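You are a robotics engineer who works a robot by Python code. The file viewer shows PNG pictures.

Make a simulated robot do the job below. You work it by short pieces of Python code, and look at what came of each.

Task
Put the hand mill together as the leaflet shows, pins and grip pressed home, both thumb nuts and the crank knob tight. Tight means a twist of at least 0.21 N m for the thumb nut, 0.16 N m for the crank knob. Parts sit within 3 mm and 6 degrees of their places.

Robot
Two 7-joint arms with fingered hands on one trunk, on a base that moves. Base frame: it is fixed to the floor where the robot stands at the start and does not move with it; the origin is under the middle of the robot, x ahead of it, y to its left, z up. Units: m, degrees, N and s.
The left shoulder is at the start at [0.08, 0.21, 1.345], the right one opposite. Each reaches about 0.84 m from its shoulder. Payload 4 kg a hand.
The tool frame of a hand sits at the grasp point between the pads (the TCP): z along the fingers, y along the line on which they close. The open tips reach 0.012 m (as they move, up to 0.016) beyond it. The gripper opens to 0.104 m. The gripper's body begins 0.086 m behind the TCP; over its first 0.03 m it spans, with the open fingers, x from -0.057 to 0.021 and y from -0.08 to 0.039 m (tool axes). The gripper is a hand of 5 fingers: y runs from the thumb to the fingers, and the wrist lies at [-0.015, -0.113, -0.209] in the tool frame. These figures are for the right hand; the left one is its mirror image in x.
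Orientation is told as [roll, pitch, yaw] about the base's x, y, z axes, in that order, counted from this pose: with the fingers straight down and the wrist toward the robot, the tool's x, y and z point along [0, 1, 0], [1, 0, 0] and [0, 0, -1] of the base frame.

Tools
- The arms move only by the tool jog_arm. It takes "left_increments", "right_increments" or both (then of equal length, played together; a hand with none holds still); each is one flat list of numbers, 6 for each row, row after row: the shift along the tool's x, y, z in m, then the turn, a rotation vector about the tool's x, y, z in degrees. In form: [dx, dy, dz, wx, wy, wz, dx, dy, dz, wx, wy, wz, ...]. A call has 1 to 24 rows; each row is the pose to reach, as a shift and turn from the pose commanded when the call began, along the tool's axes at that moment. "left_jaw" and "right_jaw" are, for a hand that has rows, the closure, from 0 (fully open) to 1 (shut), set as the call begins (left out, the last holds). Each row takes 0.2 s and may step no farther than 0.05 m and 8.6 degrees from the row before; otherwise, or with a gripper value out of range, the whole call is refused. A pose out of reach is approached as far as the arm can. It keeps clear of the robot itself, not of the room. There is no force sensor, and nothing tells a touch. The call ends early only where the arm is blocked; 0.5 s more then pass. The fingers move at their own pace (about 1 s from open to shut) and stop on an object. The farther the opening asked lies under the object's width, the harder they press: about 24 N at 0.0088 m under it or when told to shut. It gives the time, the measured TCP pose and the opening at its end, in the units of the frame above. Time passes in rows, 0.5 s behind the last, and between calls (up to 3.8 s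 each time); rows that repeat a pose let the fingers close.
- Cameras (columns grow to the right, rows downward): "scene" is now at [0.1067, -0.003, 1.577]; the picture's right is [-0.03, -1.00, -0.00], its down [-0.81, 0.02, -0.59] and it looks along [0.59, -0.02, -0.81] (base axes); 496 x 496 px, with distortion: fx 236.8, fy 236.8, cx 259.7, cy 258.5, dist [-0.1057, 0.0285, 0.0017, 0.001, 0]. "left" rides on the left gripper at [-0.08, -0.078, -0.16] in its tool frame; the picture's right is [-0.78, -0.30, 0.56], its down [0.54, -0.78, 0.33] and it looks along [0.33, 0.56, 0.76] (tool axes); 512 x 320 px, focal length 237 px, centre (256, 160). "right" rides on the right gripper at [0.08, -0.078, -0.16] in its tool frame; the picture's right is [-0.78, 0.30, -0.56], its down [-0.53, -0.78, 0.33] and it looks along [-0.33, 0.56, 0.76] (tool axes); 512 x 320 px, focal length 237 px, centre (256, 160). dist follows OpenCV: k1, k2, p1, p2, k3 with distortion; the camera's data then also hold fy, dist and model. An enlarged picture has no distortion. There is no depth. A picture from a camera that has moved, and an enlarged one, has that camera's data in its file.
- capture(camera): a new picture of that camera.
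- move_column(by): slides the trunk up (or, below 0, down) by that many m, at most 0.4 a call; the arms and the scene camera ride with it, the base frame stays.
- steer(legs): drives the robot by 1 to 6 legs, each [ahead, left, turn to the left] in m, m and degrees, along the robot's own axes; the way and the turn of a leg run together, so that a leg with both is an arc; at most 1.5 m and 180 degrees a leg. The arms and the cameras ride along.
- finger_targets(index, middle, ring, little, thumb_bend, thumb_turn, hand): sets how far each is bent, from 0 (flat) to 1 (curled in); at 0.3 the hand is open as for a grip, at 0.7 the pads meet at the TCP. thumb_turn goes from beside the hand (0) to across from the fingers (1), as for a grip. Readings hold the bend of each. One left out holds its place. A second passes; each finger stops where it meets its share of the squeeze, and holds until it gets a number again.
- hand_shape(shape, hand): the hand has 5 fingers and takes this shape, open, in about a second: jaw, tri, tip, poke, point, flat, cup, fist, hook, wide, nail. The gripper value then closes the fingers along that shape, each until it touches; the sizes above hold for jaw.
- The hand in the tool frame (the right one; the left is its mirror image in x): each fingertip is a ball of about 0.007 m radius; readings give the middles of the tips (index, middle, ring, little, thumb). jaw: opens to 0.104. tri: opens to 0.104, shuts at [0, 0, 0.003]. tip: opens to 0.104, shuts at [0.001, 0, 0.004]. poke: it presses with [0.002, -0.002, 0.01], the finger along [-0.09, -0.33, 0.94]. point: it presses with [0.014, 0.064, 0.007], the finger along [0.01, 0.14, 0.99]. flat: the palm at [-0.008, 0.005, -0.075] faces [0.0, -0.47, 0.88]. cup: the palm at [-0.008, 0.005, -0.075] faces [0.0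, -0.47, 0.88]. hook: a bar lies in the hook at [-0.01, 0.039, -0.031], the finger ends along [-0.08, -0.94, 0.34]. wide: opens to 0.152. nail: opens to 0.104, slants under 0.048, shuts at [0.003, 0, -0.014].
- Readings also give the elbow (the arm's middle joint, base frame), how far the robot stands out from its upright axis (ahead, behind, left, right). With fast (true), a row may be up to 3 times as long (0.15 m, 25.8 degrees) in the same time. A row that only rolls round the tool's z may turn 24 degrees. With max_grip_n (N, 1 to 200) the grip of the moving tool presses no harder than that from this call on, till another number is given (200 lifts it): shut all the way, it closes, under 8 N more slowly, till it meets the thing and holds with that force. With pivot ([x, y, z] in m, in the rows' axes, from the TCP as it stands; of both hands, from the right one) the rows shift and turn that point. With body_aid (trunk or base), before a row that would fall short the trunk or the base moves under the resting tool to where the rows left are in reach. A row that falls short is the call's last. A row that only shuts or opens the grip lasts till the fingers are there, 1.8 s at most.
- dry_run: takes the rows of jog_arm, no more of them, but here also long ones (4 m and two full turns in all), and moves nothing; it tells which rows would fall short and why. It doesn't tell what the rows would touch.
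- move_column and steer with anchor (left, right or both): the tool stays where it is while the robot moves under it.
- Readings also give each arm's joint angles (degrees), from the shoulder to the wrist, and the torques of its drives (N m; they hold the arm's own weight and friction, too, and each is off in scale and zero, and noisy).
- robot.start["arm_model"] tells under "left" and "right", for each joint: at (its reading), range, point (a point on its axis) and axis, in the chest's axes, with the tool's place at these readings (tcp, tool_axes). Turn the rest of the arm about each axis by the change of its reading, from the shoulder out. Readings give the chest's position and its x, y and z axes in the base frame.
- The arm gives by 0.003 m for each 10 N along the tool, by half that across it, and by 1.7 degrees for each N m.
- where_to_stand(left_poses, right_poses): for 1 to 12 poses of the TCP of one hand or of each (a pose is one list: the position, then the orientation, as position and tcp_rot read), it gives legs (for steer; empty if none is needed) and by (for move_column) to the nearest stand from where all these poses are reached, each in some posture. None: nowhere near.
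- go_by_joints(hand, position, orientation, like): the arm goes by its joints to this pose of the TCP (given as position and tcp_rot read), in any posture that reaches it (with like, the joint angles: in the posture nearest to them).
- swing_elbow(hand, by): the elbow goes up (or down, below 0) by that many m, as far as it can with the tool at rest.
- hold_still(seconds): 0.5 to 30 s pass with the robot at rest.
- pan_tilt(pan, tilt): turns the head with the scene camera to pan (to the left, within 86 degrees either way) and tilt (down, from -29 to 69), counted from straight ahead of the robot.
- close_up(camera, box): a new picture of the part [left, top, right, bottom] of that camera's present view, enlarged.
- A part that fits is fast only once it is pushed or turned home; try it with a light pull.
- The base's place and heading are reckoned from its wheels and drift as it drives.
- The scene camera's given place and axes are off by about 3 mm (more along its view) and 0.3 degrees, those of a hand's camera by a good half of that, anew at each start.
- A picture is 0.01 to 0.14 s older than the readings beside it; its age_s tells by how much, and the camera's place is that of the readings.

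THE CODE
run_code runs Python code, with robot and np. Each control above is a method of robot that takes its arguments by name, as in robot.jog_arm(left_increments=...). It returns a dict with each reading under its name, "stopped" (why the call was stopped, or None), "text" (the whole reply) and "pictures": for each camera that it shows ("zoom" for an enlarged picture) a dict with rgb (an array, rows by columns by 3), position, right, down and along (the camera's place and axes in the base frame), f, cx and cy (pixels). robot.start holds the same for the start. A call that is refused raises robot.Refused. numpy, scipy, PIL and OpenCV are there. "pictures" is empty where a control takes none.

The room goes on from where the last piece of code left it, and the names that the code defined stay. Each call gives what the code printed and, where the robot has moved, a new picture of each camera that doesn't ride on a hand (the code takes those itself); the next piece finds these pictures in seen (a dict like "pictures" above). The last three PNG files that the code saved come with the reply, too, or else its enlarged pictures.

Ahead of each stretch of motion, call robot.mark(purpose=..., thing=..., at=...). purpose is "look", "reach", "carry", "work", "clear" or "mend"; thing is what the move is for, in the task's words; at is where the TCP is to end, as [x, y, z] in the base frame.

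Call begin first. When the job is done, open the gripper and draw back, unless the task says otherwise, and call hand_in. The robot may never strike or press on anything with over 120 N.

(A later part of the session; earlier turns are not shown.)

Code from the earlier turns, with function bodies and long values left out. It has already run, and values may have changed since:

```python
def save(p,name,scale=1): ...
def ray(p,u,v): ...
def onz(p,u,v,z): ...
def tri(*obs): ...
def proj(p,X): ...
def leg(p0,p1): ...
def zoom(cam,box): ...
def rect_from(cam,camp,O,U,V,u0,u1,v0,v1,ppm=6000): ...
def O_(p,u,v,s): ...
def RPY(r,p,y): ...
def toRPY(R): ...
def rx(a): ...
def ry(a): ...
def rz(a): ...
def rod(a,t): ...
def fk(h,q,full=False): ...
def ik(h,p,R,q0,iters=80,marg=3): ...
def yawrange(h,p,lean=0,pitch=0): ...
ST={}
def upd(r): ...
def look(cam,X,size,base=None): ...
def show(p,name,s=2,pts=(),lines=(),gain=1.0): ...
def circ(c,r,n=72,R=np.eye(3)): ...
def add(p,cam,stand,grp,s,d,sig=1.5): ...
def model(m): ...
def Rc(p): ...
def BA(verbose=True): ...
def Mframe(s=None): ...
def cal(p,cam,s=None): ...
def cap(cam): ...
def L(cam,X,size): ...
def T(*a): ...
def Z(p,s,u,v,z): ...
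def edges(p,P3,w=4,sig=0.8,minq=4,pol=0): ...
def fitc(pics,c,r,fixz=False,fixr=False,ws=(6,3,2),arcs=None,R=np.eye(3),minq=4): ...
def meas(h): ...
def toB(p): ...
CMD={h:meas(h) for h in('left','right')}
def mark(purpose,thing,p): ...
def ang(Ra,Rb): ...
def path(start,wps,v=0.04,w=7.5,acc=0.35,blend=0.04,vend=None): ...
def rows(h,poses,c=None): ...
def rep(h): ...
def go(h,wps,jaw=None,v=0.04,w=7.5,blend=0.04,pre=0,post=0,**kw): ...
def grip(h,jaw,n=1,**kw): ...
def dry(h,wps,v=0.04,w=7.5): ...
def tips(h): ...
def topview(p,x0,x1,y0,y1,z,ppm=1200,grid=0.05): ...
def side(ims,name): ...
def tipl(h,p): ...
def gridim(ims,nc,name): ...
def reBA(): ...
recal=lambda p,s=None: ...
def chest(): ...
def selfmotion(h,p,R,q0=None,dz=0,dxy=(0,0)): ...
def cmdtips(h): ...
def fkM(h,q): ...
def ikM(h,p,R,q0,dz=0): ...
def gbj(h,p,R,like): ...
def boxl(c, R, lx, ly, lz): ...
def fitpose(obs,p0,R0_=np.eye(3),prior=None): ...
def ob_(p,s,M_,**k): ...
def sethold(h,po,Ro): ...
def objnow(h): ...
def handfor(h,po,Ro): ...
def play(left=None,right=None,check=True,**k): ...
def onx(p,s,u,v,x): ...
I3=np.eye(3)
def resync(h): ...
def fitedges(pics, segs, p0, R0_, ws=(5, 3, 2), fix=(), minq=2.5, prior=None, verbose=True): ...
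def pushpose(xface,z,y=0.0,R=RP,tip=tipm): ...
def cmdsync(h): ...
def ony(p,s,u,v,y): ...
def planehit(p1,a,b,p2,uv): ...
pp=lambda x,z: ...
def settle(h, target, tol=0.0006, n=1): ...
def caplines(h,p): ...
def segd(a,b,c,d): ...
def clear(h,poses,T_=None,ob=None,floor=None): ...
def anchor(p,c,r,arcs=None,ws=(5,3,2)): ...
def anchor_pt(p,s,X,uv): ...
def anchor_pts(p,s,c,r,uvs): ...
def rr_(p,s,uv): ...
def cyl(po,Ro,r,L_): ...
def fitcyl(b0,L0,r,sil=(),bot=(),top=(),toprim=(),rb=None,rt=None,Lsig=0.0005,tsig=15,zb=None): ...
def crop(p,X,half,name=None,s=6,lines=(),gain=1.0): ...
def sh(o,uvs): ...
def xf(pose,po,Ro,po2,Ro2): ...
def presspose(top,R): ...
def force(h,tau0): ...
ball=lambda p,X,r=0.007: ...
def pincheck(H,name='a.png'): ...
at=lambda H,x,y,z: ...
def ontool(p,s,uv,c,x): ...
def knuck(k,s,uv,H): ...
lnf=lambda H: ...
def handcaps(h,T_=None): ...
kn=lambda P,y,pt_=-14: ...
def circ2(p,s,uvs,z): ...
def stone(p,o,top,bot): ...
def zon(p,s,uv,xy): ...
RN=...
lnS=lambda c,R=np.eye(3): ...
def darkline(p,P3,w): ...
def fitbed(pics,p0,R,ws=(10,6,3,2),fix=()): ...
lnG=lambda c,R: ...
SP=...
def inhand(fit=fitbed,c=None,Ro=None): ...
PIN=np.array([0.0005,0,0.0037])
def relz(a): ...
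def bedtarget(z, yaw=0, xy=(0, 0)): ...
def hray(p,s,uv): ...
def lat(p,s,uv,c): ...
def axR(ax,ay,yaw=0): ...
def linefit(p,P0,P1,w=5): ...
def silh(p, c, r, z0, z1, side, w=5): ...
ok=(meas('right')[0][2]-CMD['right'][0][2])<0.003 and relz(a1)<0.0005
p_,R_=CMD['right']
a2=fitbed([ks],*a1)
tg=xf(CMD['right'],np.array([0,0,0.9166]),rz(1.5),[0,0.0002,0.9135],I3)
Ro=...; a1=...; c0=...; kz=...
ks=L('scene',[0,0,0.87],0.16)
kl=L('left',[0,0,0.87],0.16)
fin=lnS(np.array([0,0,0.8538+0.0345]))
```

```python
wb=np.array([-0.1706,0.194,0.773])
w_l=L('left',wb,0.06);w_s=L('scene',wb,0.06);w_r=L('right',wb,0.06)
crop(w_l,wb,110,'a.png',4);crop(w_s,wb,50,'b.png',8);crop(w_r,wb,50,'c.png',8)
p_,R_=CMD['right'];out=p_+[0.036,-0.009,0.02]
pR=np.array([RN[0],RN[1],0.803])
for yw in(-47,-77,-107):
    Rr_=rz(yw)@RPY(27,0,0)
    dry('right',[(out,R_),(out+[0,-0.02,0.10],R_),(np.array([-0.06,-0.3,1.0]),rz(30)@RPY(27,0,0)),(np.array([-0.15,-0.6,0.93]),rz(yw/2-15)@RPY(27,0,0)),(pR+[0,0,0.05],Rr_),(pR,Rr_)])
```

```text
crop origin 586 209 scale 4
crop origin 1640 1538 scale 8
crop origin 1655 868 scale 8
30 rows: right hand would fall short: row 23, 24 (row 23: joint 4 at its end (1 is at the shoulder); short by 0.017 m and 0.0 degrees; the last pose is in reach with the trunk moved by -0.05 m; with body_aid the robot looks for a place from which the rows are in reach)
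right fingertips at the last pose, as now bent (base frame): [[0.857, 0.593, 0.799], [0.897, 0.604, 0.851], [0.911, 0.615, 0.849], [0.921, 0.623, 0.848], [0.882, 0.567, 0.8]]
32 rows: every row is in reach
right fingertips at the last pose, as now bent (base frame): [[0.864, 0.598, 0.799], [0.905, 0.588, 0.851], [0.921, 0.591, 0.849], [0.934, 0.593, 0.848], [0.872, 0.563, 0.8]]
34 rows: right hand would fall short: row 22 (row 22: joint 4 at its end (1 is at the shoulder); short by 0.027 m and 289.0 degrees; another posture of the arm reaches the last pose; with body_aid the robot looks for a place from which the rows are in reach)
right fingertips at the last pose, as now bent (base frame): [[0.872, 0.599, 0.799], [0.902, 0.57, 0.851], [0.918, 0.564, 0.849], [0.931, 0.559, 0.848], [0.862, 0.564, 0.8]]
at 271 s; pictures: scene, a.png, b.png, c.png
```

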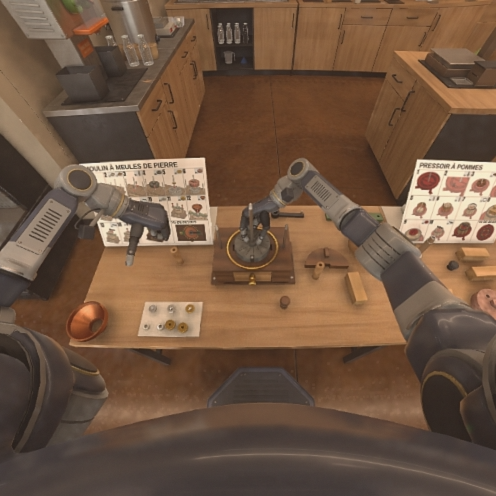

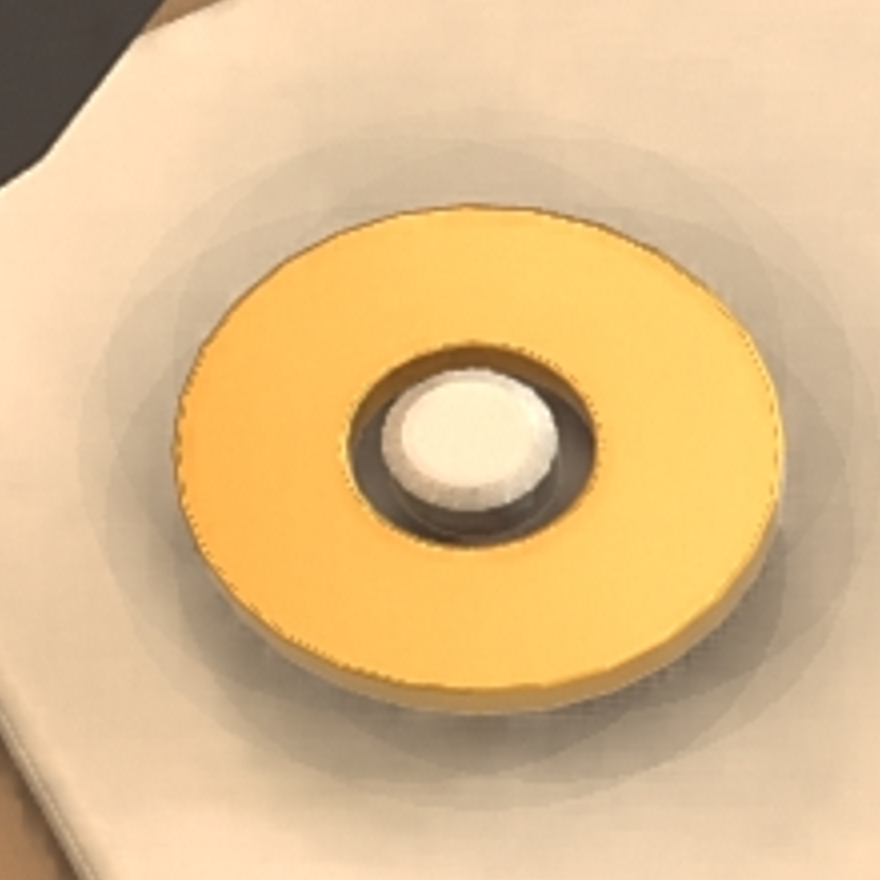

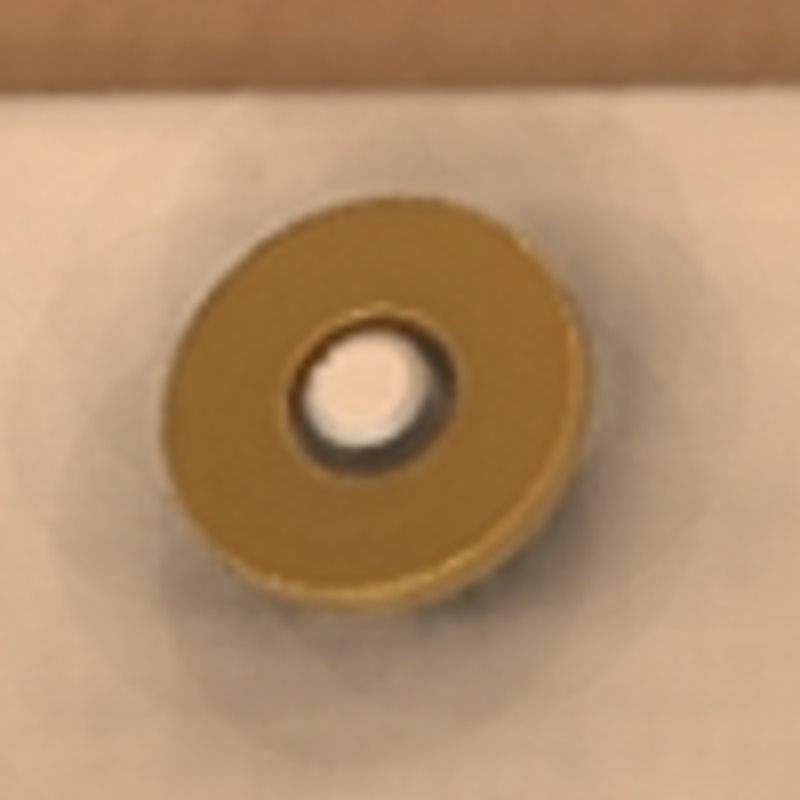

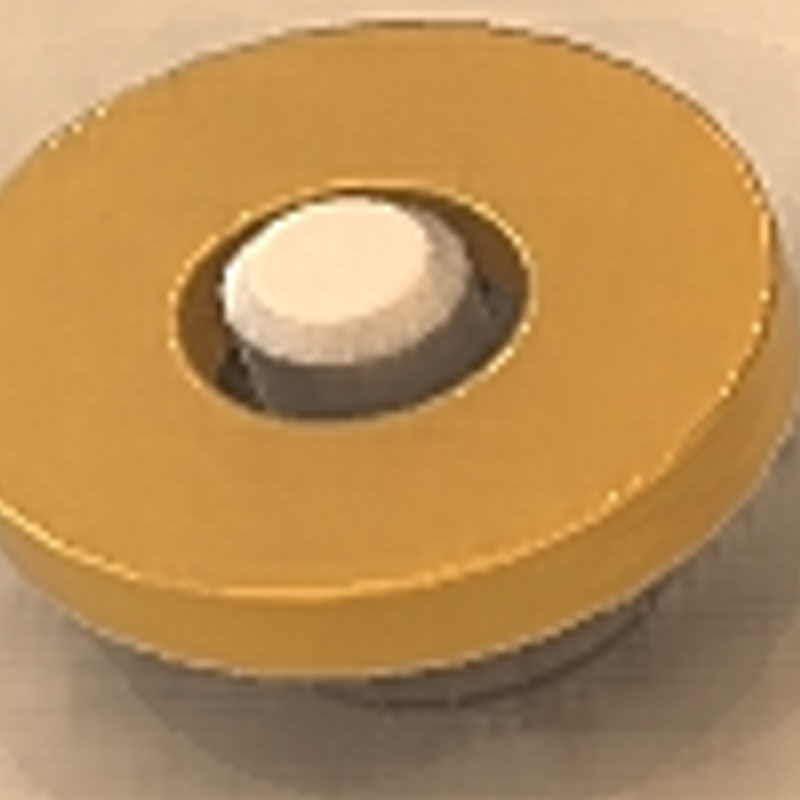

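```python
for pics in([w_l],[w_s],[w_r],[w_l,w_s,w_r]):
    print(fitc(pics,[-0.1706,0.194,0.7752],0.0055,fixz=len(pics)==1,ws=(8,4,2)),fitc(pics,[-0.1706,0.194,0.7752],0.0135,fixz=len(pics)==1,ws=(8,4,2)))
RW=rz(-72)@RPY(-27,0,0);PINL=np.array([-0.0005,0,0.0045])
pW=np.array([-0.1706,0.194,0.7734])-RW@PINL
RR=rz(-47)@RPY(27,0,0);pR=np.array([RN[0],RN[1],0.7995])-RR@PIN
mark('clear','bed stone',out)
go('right',[(p_+[0,0,0.003],R_)],jaw=0.5,v=0.003,post=1)
upd(robot.hand_shape(shape='tip',hand='left'))
psR=path(CMD['right'],[(out,R_),(out+[0,-0.01,0.10],R_),(np.array([-0.06,-0.3,1.01]),rz(30)@RPY(27,0,0)),(np.array([-0.16,-0.62,0.96]),rz(-30)@RPY(27,0,0)),(pR+[0,0,0.11],RR)],0.045,8,blend=0.035)
print(clear('right',psR[:12]))
psL=path(CMD['left'],[(pW+[0.01,0,0.08],RW),(pW+[0,0,0.035],RW)],0.018,3)
mark('reach','brass washer',pW)
play(left=psL,right=psR,lj=0.6,max_grip_n=200)
print(ST['left_fingertips'],ST['left_bend'])
w_l=L('left',wb,0.08);show(w_l,'a.png',2,pts=tips('left'),lines=[circ([-0.1706,0.194,0.7752],0.0135)])
kr=L('right',[RN[0],RN[1],0.79],0.2);show(kr,'b.png',2,lines=[circ([RN[0],RN[1],RN[3]],0.054)])
```

```text
(array([-0.1708,  0.1949,  0.7752,  0.0048]), 0.91, 121) (array([-0.1716,  0.1957,  0.7752,  0.0138]), 0.31, 121)
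(array([-0.1707,  0.1957,  0.7752,  0.0039]), 0.02, 121) (array([-0.1707,  0.1956,  0.7752,  0.0137]), 0.16, 121)
(array([-0.1722,  0.1962,  0.7752,  0.0056]), 0.22, 121) (array([-0.1722,  0.1962,  0.7752,  0.0141]), 0.24, 121)
(array([-0.1707,  0.1954,  0.777 ,  0.0047]), 1.03, 363) (array([-0.1715,  0.1957,  0.7759,  0.0139]), 0.56, 363)
R [0.0028 0.0003 0.8925] [30.6 -0.5 75.5] err mm [-0.3 -0.2  0.3] deg [-0.3  0.4  0.3] w 0.0541 elb [-0.18 -0.27  1.09]
{'spindle': (0.0197, 'thumb', 0), 'studL': (0.059, 'f0', 0), 'studR': (0.032, 'thumb', 0)}
L [-0.1696  0.1949  0.8122] [-26.9  -0.1 -72.1] err mm [-1.4  0.1  0. ] deg [-0.1 -0.1 -0.1] w 0.0423 elb [-0.38  0.42  1.06]
R [-0.1863 -0.7845  0.9113] [ 26.9   0.3 -47.1] err mm [ 0.7 -0.2 -1.3] deg [ 0.2  0.3 -0.1] w 0.0513 elb [-0.44 -0.49  1.09]
[[0.0, 0.0281, 0.0044], [0.0095, -0.0035, -0.0473], [0.0253, -0.0071, -0.055], [0.0367, -0.0085, -0.0605], [0.0003, -0.0293, 0.0035]] [0.54, 0.93, 0.95, 0.96, 0.55, 1.0]
at 280 s; pictures: scene, a.png, b.png
```

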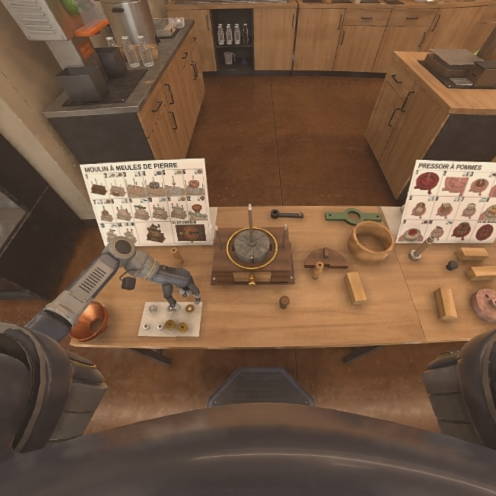

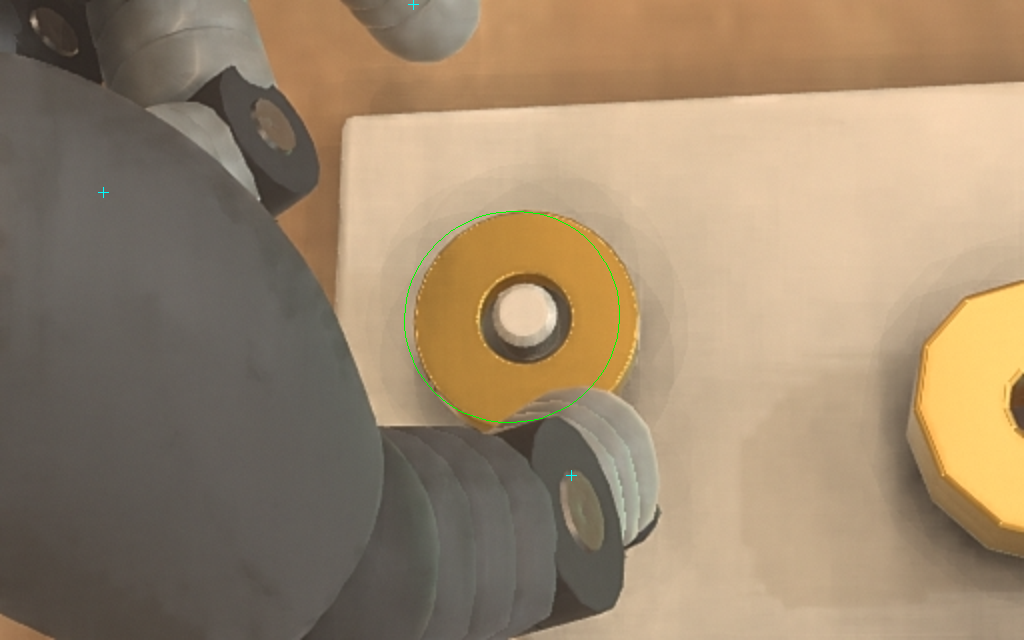

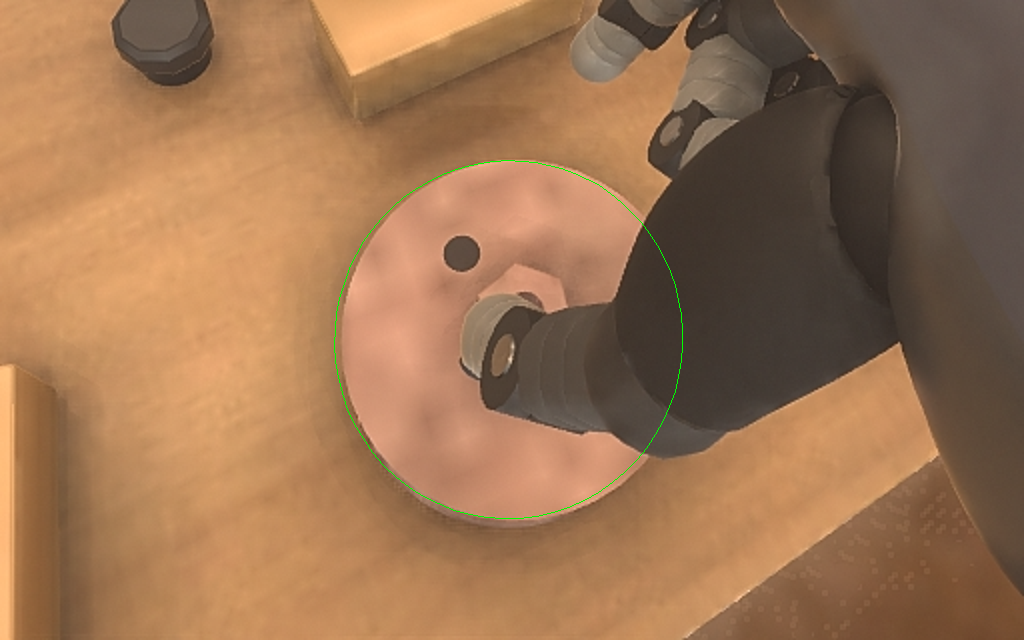

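```python
w_s=L('scene',wb,0.06)
print(fitc([w_l],[-0.172,0.194,0.7752],0.0139,fixz=True,ws=(8,4,2)),fitc([w_l],[-0.172,0.194,0.7752],0.0139,fixr=True,ws=(8,4,2)))
print(fitc([w_s],[-0.1707,0.1956,0.7752],0.0139,fixz=True,ws=(4,2)))
print(CMD['left'][0],meas('left')[0])
ks=L('scene',[-0.16,0.2,0.80],0.14);show(ks,'a.png',2,pts=tips('left'))
kb_=L('scene',[0,0,0.88],0.16);show(kb_,'b.png',2,lines=fin)
```

```text
(array([-0.1723,  0.1944,  0.7752,  0.0141]), 0.26, 113) (array([-0.1725,  0.1952,  0.7776,  0.0139]), 0.26, 113)
(array([-0.1706,  0.1954,  0.7752,  0.0138]), 0.03, 121)
[-0.1682  0.1948  0.8122] [-0.1696  0.1949  0.8122]
at 280 s; pictures: a.png, b.png
```

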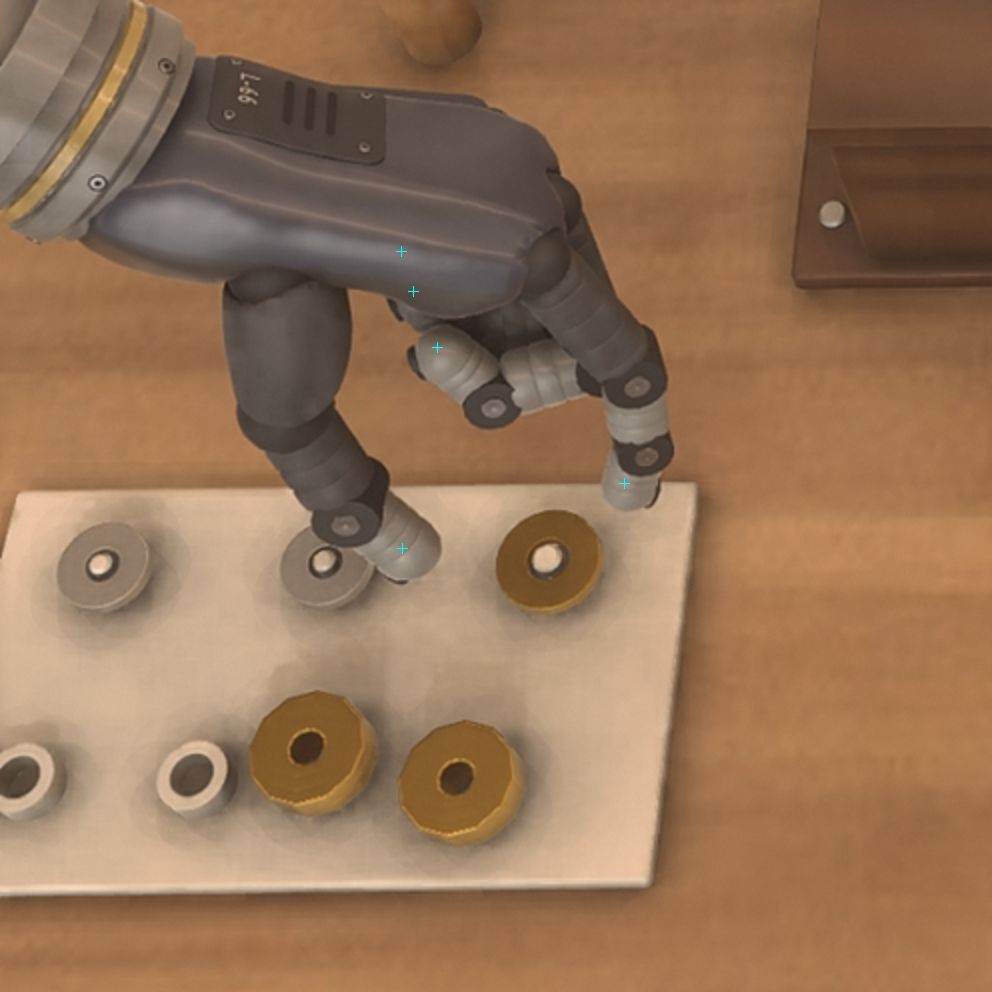

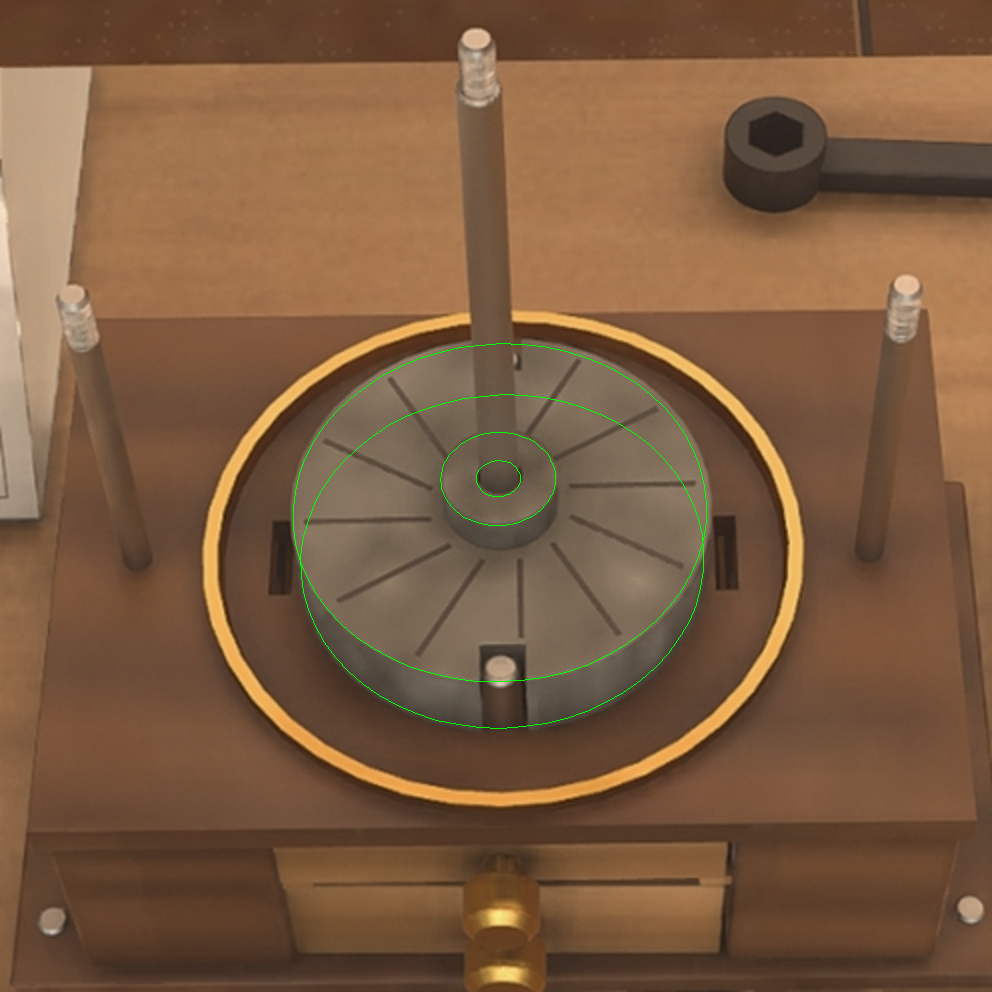

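```python
PINL=np.array([0,0,0.005]);cW=np.array([-0.171,0.1951,0.7745]);pW=cW-RW@PINL
go('left',[(pW,RW)],v=0.018,jaw=0.64)
print(np.round(tips('left')[[0,4]],4))
grip('left',0.80,max_grip_n=8)
print(np.round(tips('left')[[0,4]],4),ST['left_width'])
mark('carry','brass washer',[0,0,0.897])
go('left',[(pW+[0,0,0.03],RW)],v=0.012)
cw=cW+[0,0,0.032]
w_l=L('left',cw,0.07);w_s=L('scene',cw,0.07)
show(w_l,'a.png',2,lines=[circ(cw,0.014),circ(cw,0.0056)]);crop(w_s,cw,70,'b.png',7,lines=[circ(cw,0.014)])
```

```text
L [-0.1689  0.1951  0.7796] [-27.1  -0.1 -72.1] err mm [-0.1 -0.7  0.6] deg [-0.1  0.1 -0.1] w 0.035 elb [-0.38  0.41  1.05]
[[-0.1632  0.1703  0.7766]
 [-0.1777  0.2197  0.7775]]
L [-0.1688  0.1951  0.7799] [-26.9  -0.1 -72.1] err mm [ 0.  -0.7  0.9] deg [-0.1 -0.1 -0.1] w 0.0238 elb [-0.38  0.41  1.04]
[[-0.1657  0.1778  0.7756]
 [-0.1752  0.2129  0.7779]] 0.0238
L [-0.1694  0.1948  0.8076] [-26.9  -0.1 -72.1] err mm [-0.6 -1.  -1.4] deg [-0.1 -0.1 -0.1] w 0.0217 elb [-0.39  0.42  1.06]
crop origin 1295 1213 scale 7
at 284 s; pictures: scene, a.png, b.png
```

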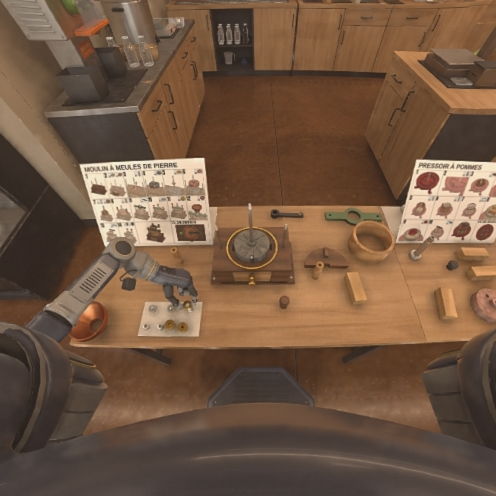

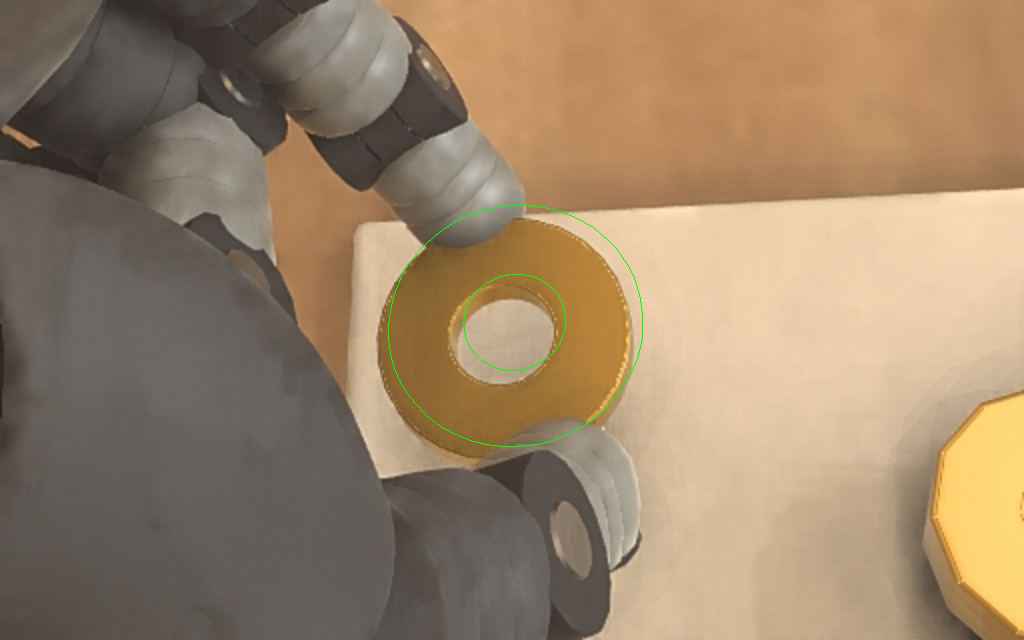

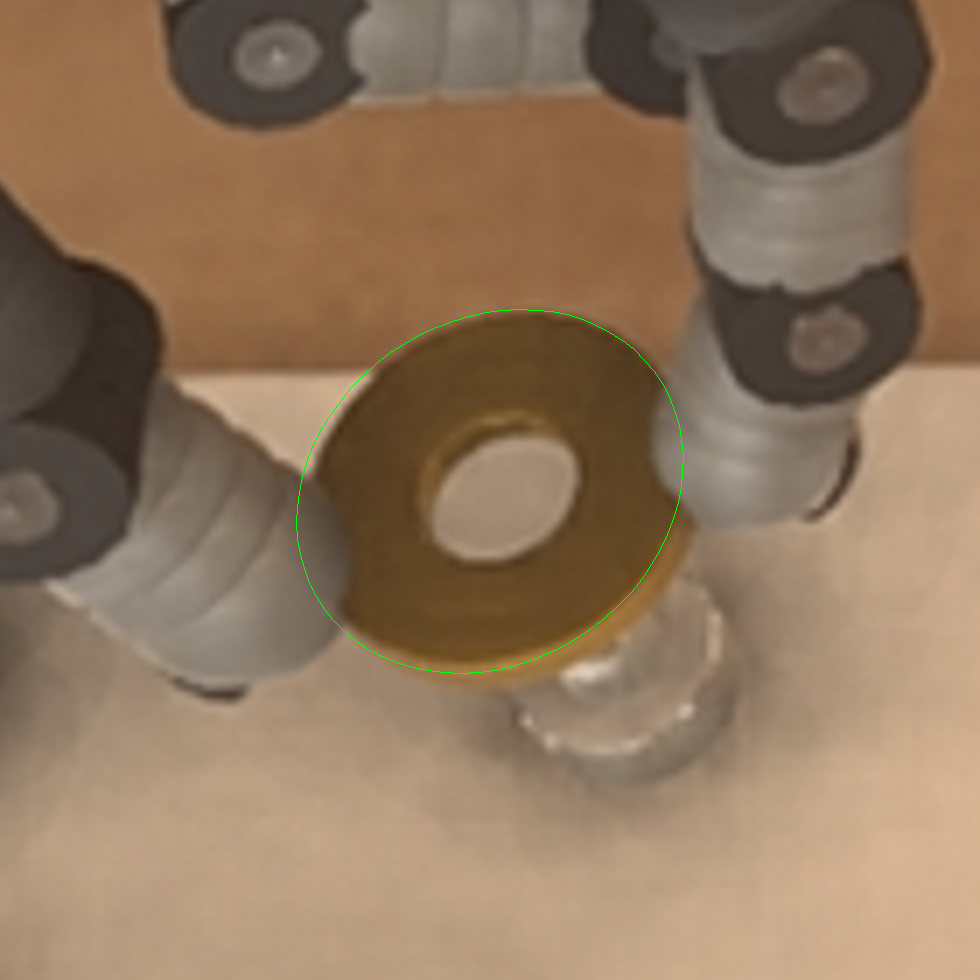

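```python
def fitwash(pics,c,R=I3,ro=0.014,ri=0.0057,th=0.004,prior=None,fix=(5,),ws=(8,5,3,2)):
    segs=[[circ([0,0,0],ro,90),circ([0,0,0],ri,50)] for p in pics]
    c,R=fitedges(pics,segs,c,R,ws=ws,fix=fix,prior=prior,minq=4,verbose=False)
    print('washer',np.round(c,4),'axis',np.round(np.degrees(R[:2,2]),1));return c,R
aw=fitwash([w_l],[-0.1695,0.1958,0.8055]);as_=fitwash([w_s],[-0.171,0.195,0.8065])
w_s2=dict(w_s);w_s2['position']=w_s['position']+(aw[0]-as_[0])
for uvq,uvs in(((462,188),(755,430)),((562,487),(235,575))):
    X=T((w_l,2,*uvq),(w_s2,7,uvs[0]+1295,uvs[1]+1213));X=X[0] if isinstance(X,tuple) else X
    d=aw[1].T@(X-aw[0]);print(np.round(d*1000,1),'r',np.round(np.hypot(*d[:2])*1000,1))
print(np.round((tips('left')[[0,4]]-aw[0])*1000,1))
show(w_l,'a.png',2,lines=[circ(aw[0],0.014,60,aw[1]),circ(aw[0],0.0057,60,aw[1])],pts=tips('left'));crop(w_s,cw,70,'b.png',7,lines=[circ(as_[0],0.014,60,as_[1]),circ(as_[0],0.0057,60,as_[1])])
```

```text
washer [-0.1695  0.1964  0.8065] axis [ 3.9 -0.9]
washer [-0.1653  0.1992  0.7923] axis [1.2 0.2]
[  4.6 -18.4  -0.4] r 19.0
[-7.  17.8  0.9] r 19.2
[[  4.4 -19.5  -1.7]
 [ -7.   15.8  -1.3]]
crop origin 1295 1213 scale 7
at 284 s; pictures: a.png, b.png
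```

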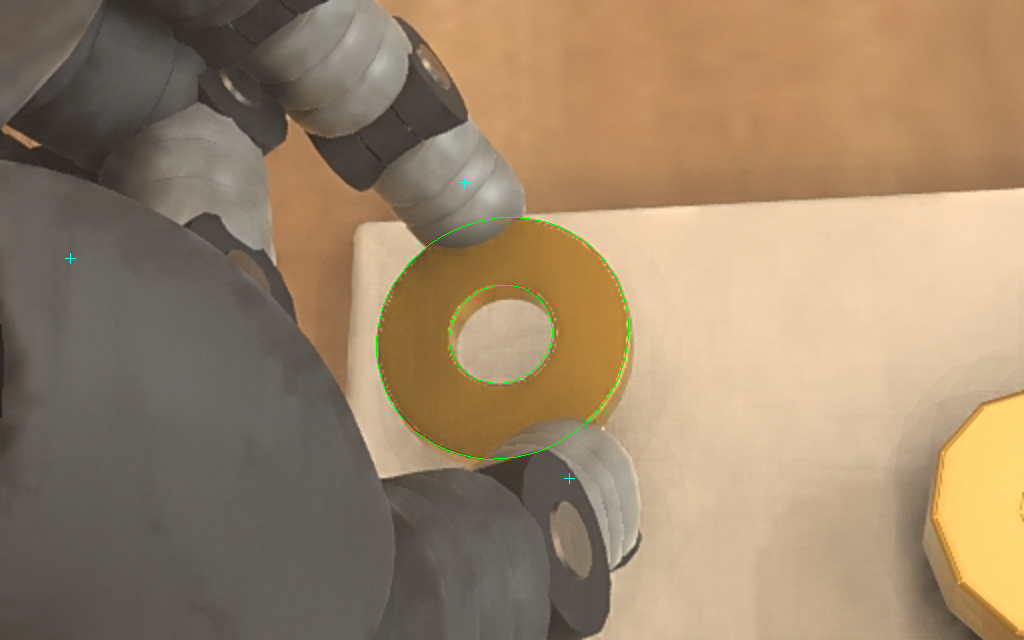

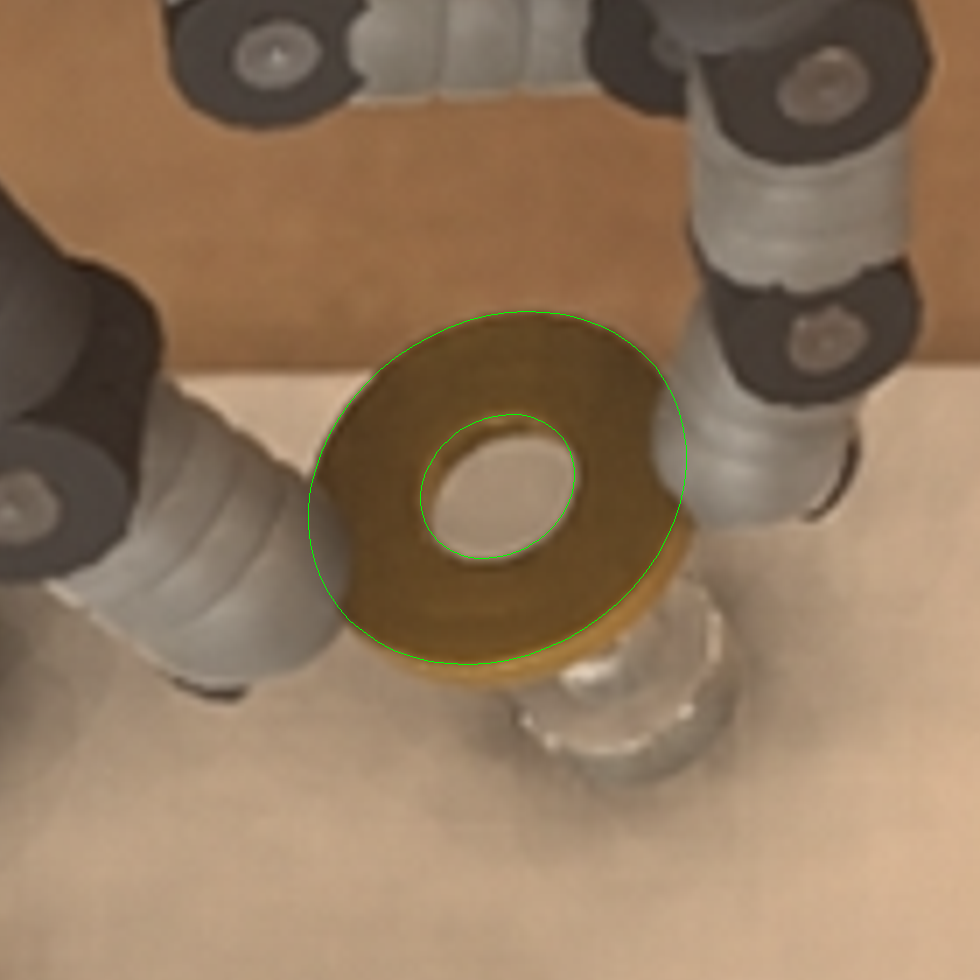

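```python
sethold('left',aw[0],axR(2.5,-0.4))
hv=handfor('left',[0,0,1.059],I3);print(hv[0],toRPY(hv[1]))
go('left',[(np.array([-0.15,0.17,0.94]),RW),(hv[0]+[-0.035,0.04,0.012],hv[1]),hv],v=0.04,blend=0.05)
c0,Ro=objnow('left')
w_l=L('left',c0,0.07);w_s=L('scene',c0-[0,0,0.01],0.07)
aw=fitwash([w_l],c0,Ro);as_=fitwash([w_s],c0,Ro,prior=0.5)
tipc=[circ([0,0,1.045],0.0035),circ([0,0,1.03],0.005)]
show(w_l,'a.png',2,lines=[circ(aw[0],0.014,60,aw[1]),circ(aw[0],0.0057,60,aw[1])]+tipc);crop(w_s,c0-[0,0,0.01],80,'b.png',6,lines=[circ(as_[0],0.014,60,as_[1]),circ(as_[0],0.0057,60,as_[1])]+tipc)
print(ST['left_joint angles'])
```

```text
[-0.     -0.0016  1.0601] [-24.6443  -1.2501 -72.0894]
L [-0.0011 -0.0031  1.0603] [-24.7  -1.2 -72.1] err mm [-1.  -1.5  0.2] deg [0.  0.1 0. ] w 0.0202 elb [-0.18  0.32  1.18]
washer [-0.002  -0.0022  1.0556] axis [ 1.1 -0. ]
washer [ 0.0424 -0.0017  1.0113] axis [-4.2  3.1]
crop origin 1013 1030 scale 6
[23.7, 79.0, -71.9, 60.2, 112.0, -81.1, -29.9]
at 288 s; pictures: scene, a.png, b.png
```

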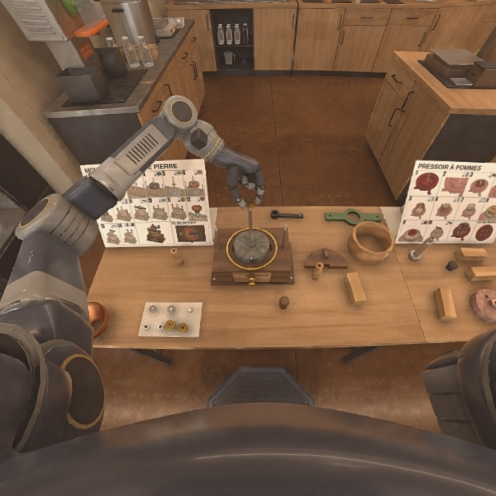

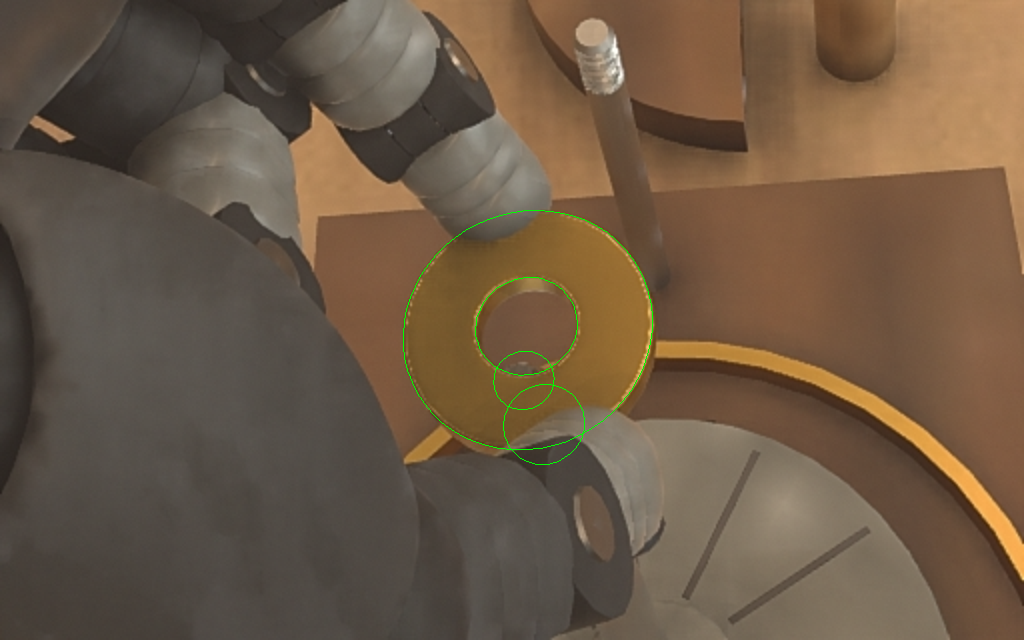

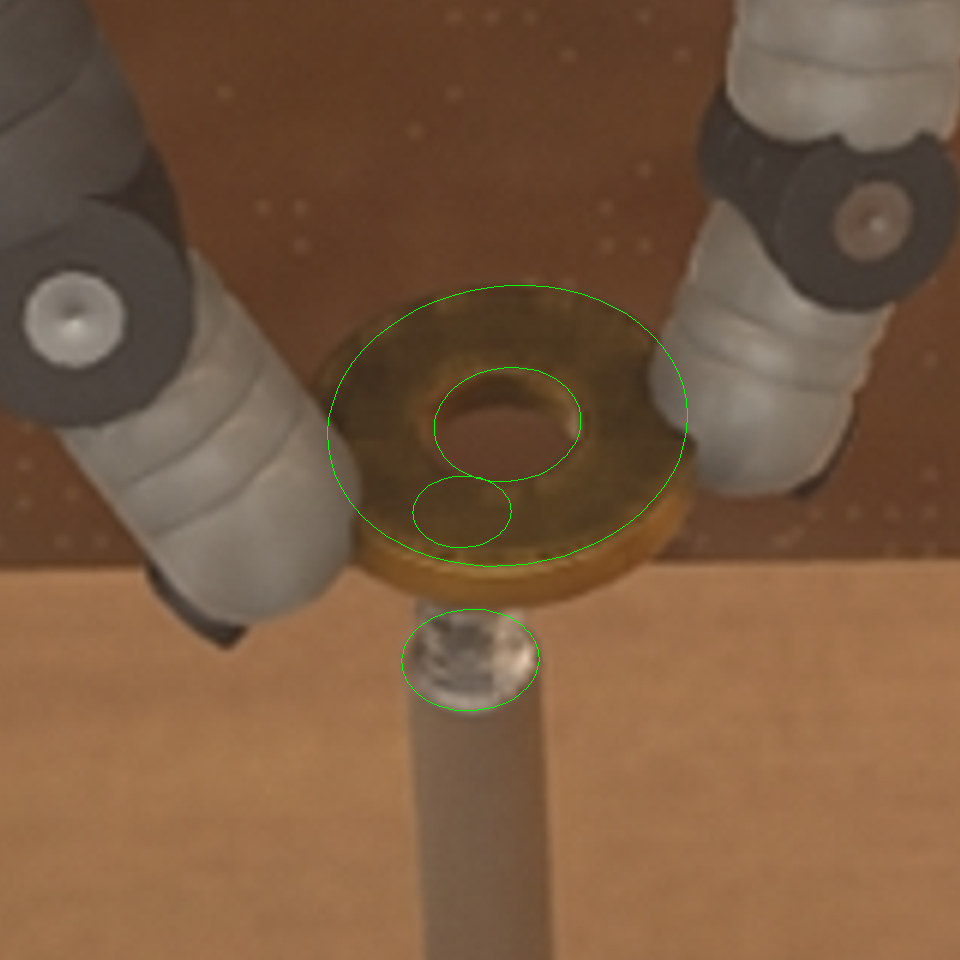

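```python
o=(1013,1030)
for z in(1.054,1.056,1.058): print(np.round(Z(w_s,6,500+o[0],423+o[1],z),4))
print('shoulder',np.round(Z(w_s,6,474+o[0],660+o[1],1.03),4))
print('stud',np.round(Z(w_l,2,594,37,0.9635),4),'tip edge',np.round(Z(w_l,2,520,361,1.045),4),w_l['position'])
kk=L('left',[0,0,1.05],0.03);show(kk,'a.png',2,lines=tipc,gain=1.5)
```

```text
[-0.0004 -0.003   1.054 ]
[-0.0024 -0.0031  1.056 ]
[-0.0044 -0.0032  1.058 ]
shoulder [-0.     -0.0003  1.03  ]
stud [ 0.0001 -0.0957  0.9635] tip edge [ 0.0004 -0.0023  1.045 ] [-0.0314  0.0731  1.2364]
at 288 s; pictures: a.png
```

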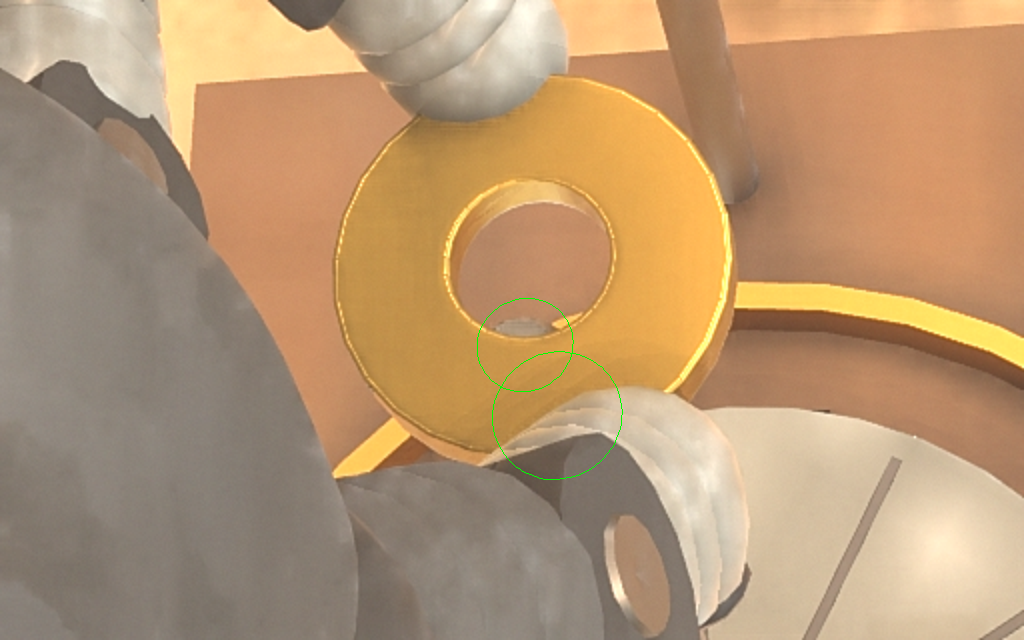

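```python
p_,R_=CMD['left'];p_=p_+[0.002,0.0029,0]
go('left',[(p_+[0,0,-0.003],R_),(p_+[0,0,-0.018],R_)],v=0.007,blend=0)
c0=np.array([0,0,1.0378]);w_l=L('left',c0,0.04);w_s=L('scene',c0,0.07)
aw=fitwash([w_l],c0,I3)
show(w_l,'a.png',2,lines=tipc,gain=1.3);crop(w_s,c0,80,'b.png',6,lines=tipc)
```

```text
L [0.0033 0.0003 1.0417] [-24.7  -1.2 -72.1] err mm [ 1.4 -1.  -0.4] deg [0.  0.1 0. ] w 0.0213 elb [-0.18  0.32  1.18]
washer [ 0.0014 -0.0003  1.0366] axis [1.7 0.6]
crop origin 1019 1036 scale 6
at 289 s; pictures: scene, a.png, b.png
```

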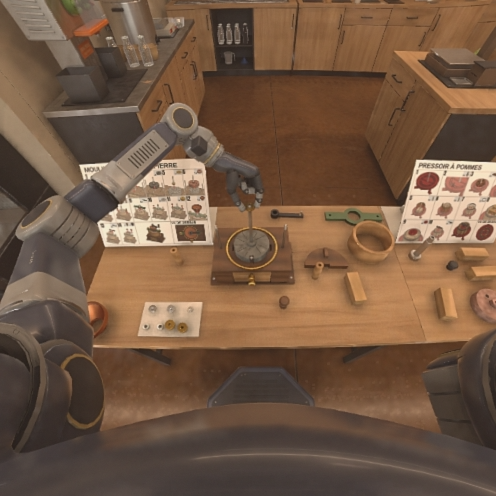

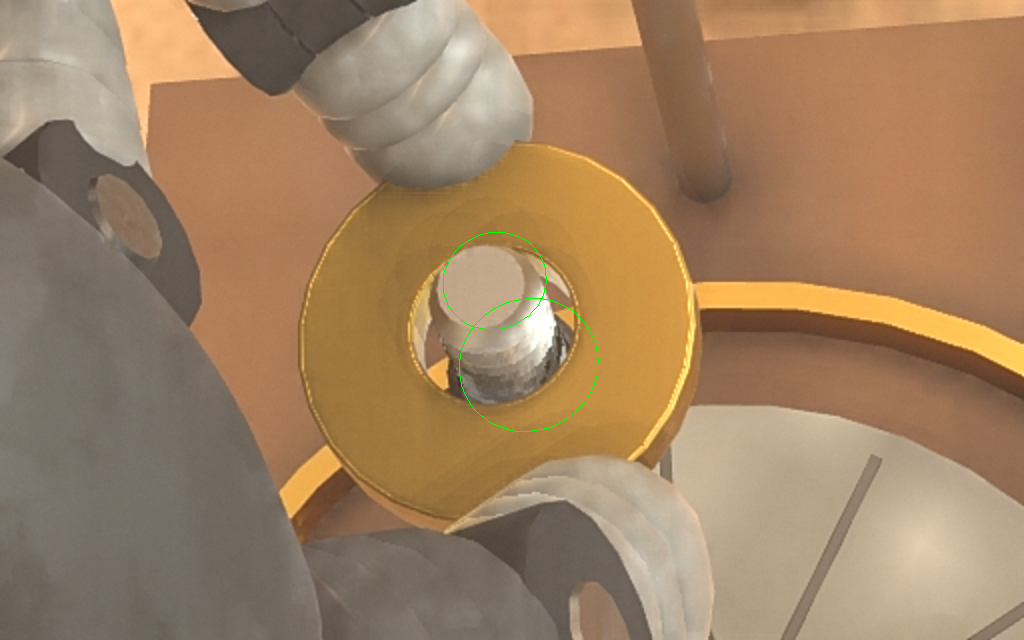

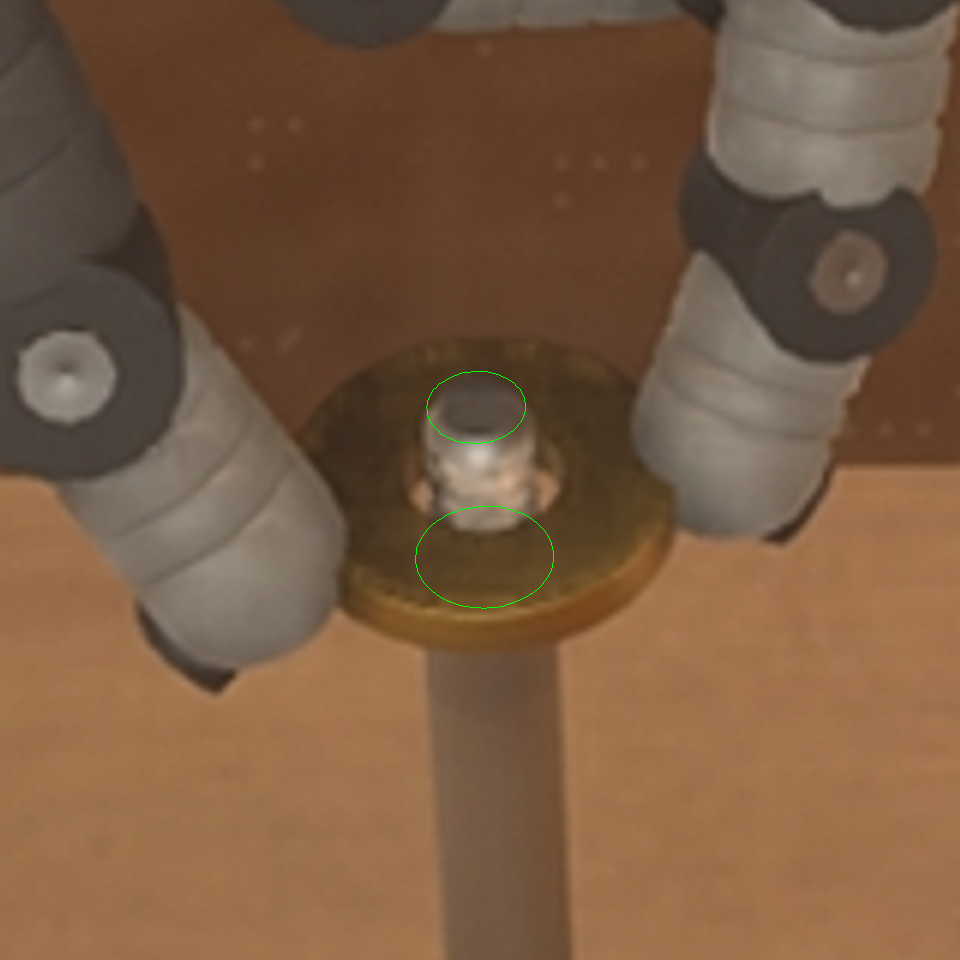

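```python
p_,R_=CMD['left'];p_=p_+[-0.0008,0.0003,0]
go('left',[(p_+[0,0,-0.001],R_),(p_+[0,0,-0.016],R_)],v=0.007,blend=0)
c0=np.array([0,0,1.021]);w_l=L('left',c0,0.04)
aw=fitwash([w_l],c0,I3)
print(clear('left',[(p_+[0,0,-d],R_) for d in np.arange(0.02,0.15,0.01)]))
if abs(aw[0][2]-1.021)<0.004 and np.hypot(*aw[1][:2,2])<0.12:
    go('left',[(p_+[0,0,0.8930-1.0372],R_)],v=0.028)
    c0=np.array([0,0,0.893]);w_l=L('left',c0,0.05);aw=fitwash([w_l],c0,I3)
w_s=L('scene',c0,0.07)
show(w_l,'a.png',2,gain=1.3);crop(w_s,c0,80,'b.png',6,lines=[circ([0,0,0.8925],0.014)])
```

```text
L [0.0016 0.0007 1.0254] [-24.7  -1.2 -72.1] err mm [ 0.5 -0.9 -0.7] deg [0.  0.1 0. ] w 0.0218 elb [-0.18  0.32  1.17]
washer [-0.0001  0.0012  1.0201] axis [0.4 0.1]
{'spindle': (0.0041, 'f0', 0), 'studL': (0.0284, 'thumb', 12), 'studR': (0.0619, 'f0', 8)}
L [0.0033 0.0014 0.8985] [-24.7  -1.3 -72.1] err mm [ 2.1 -0.2  0.6] deg [-0.1  0.   0. ] w 0.0237 elb [-0.19  0.3   1.11]
washer [0.0006 0.0008 0.8945] axis [0.3 0.7]
crop origin 1009 1021 scale 6
at 293 s; pictures: scene, a.png, b.png
```

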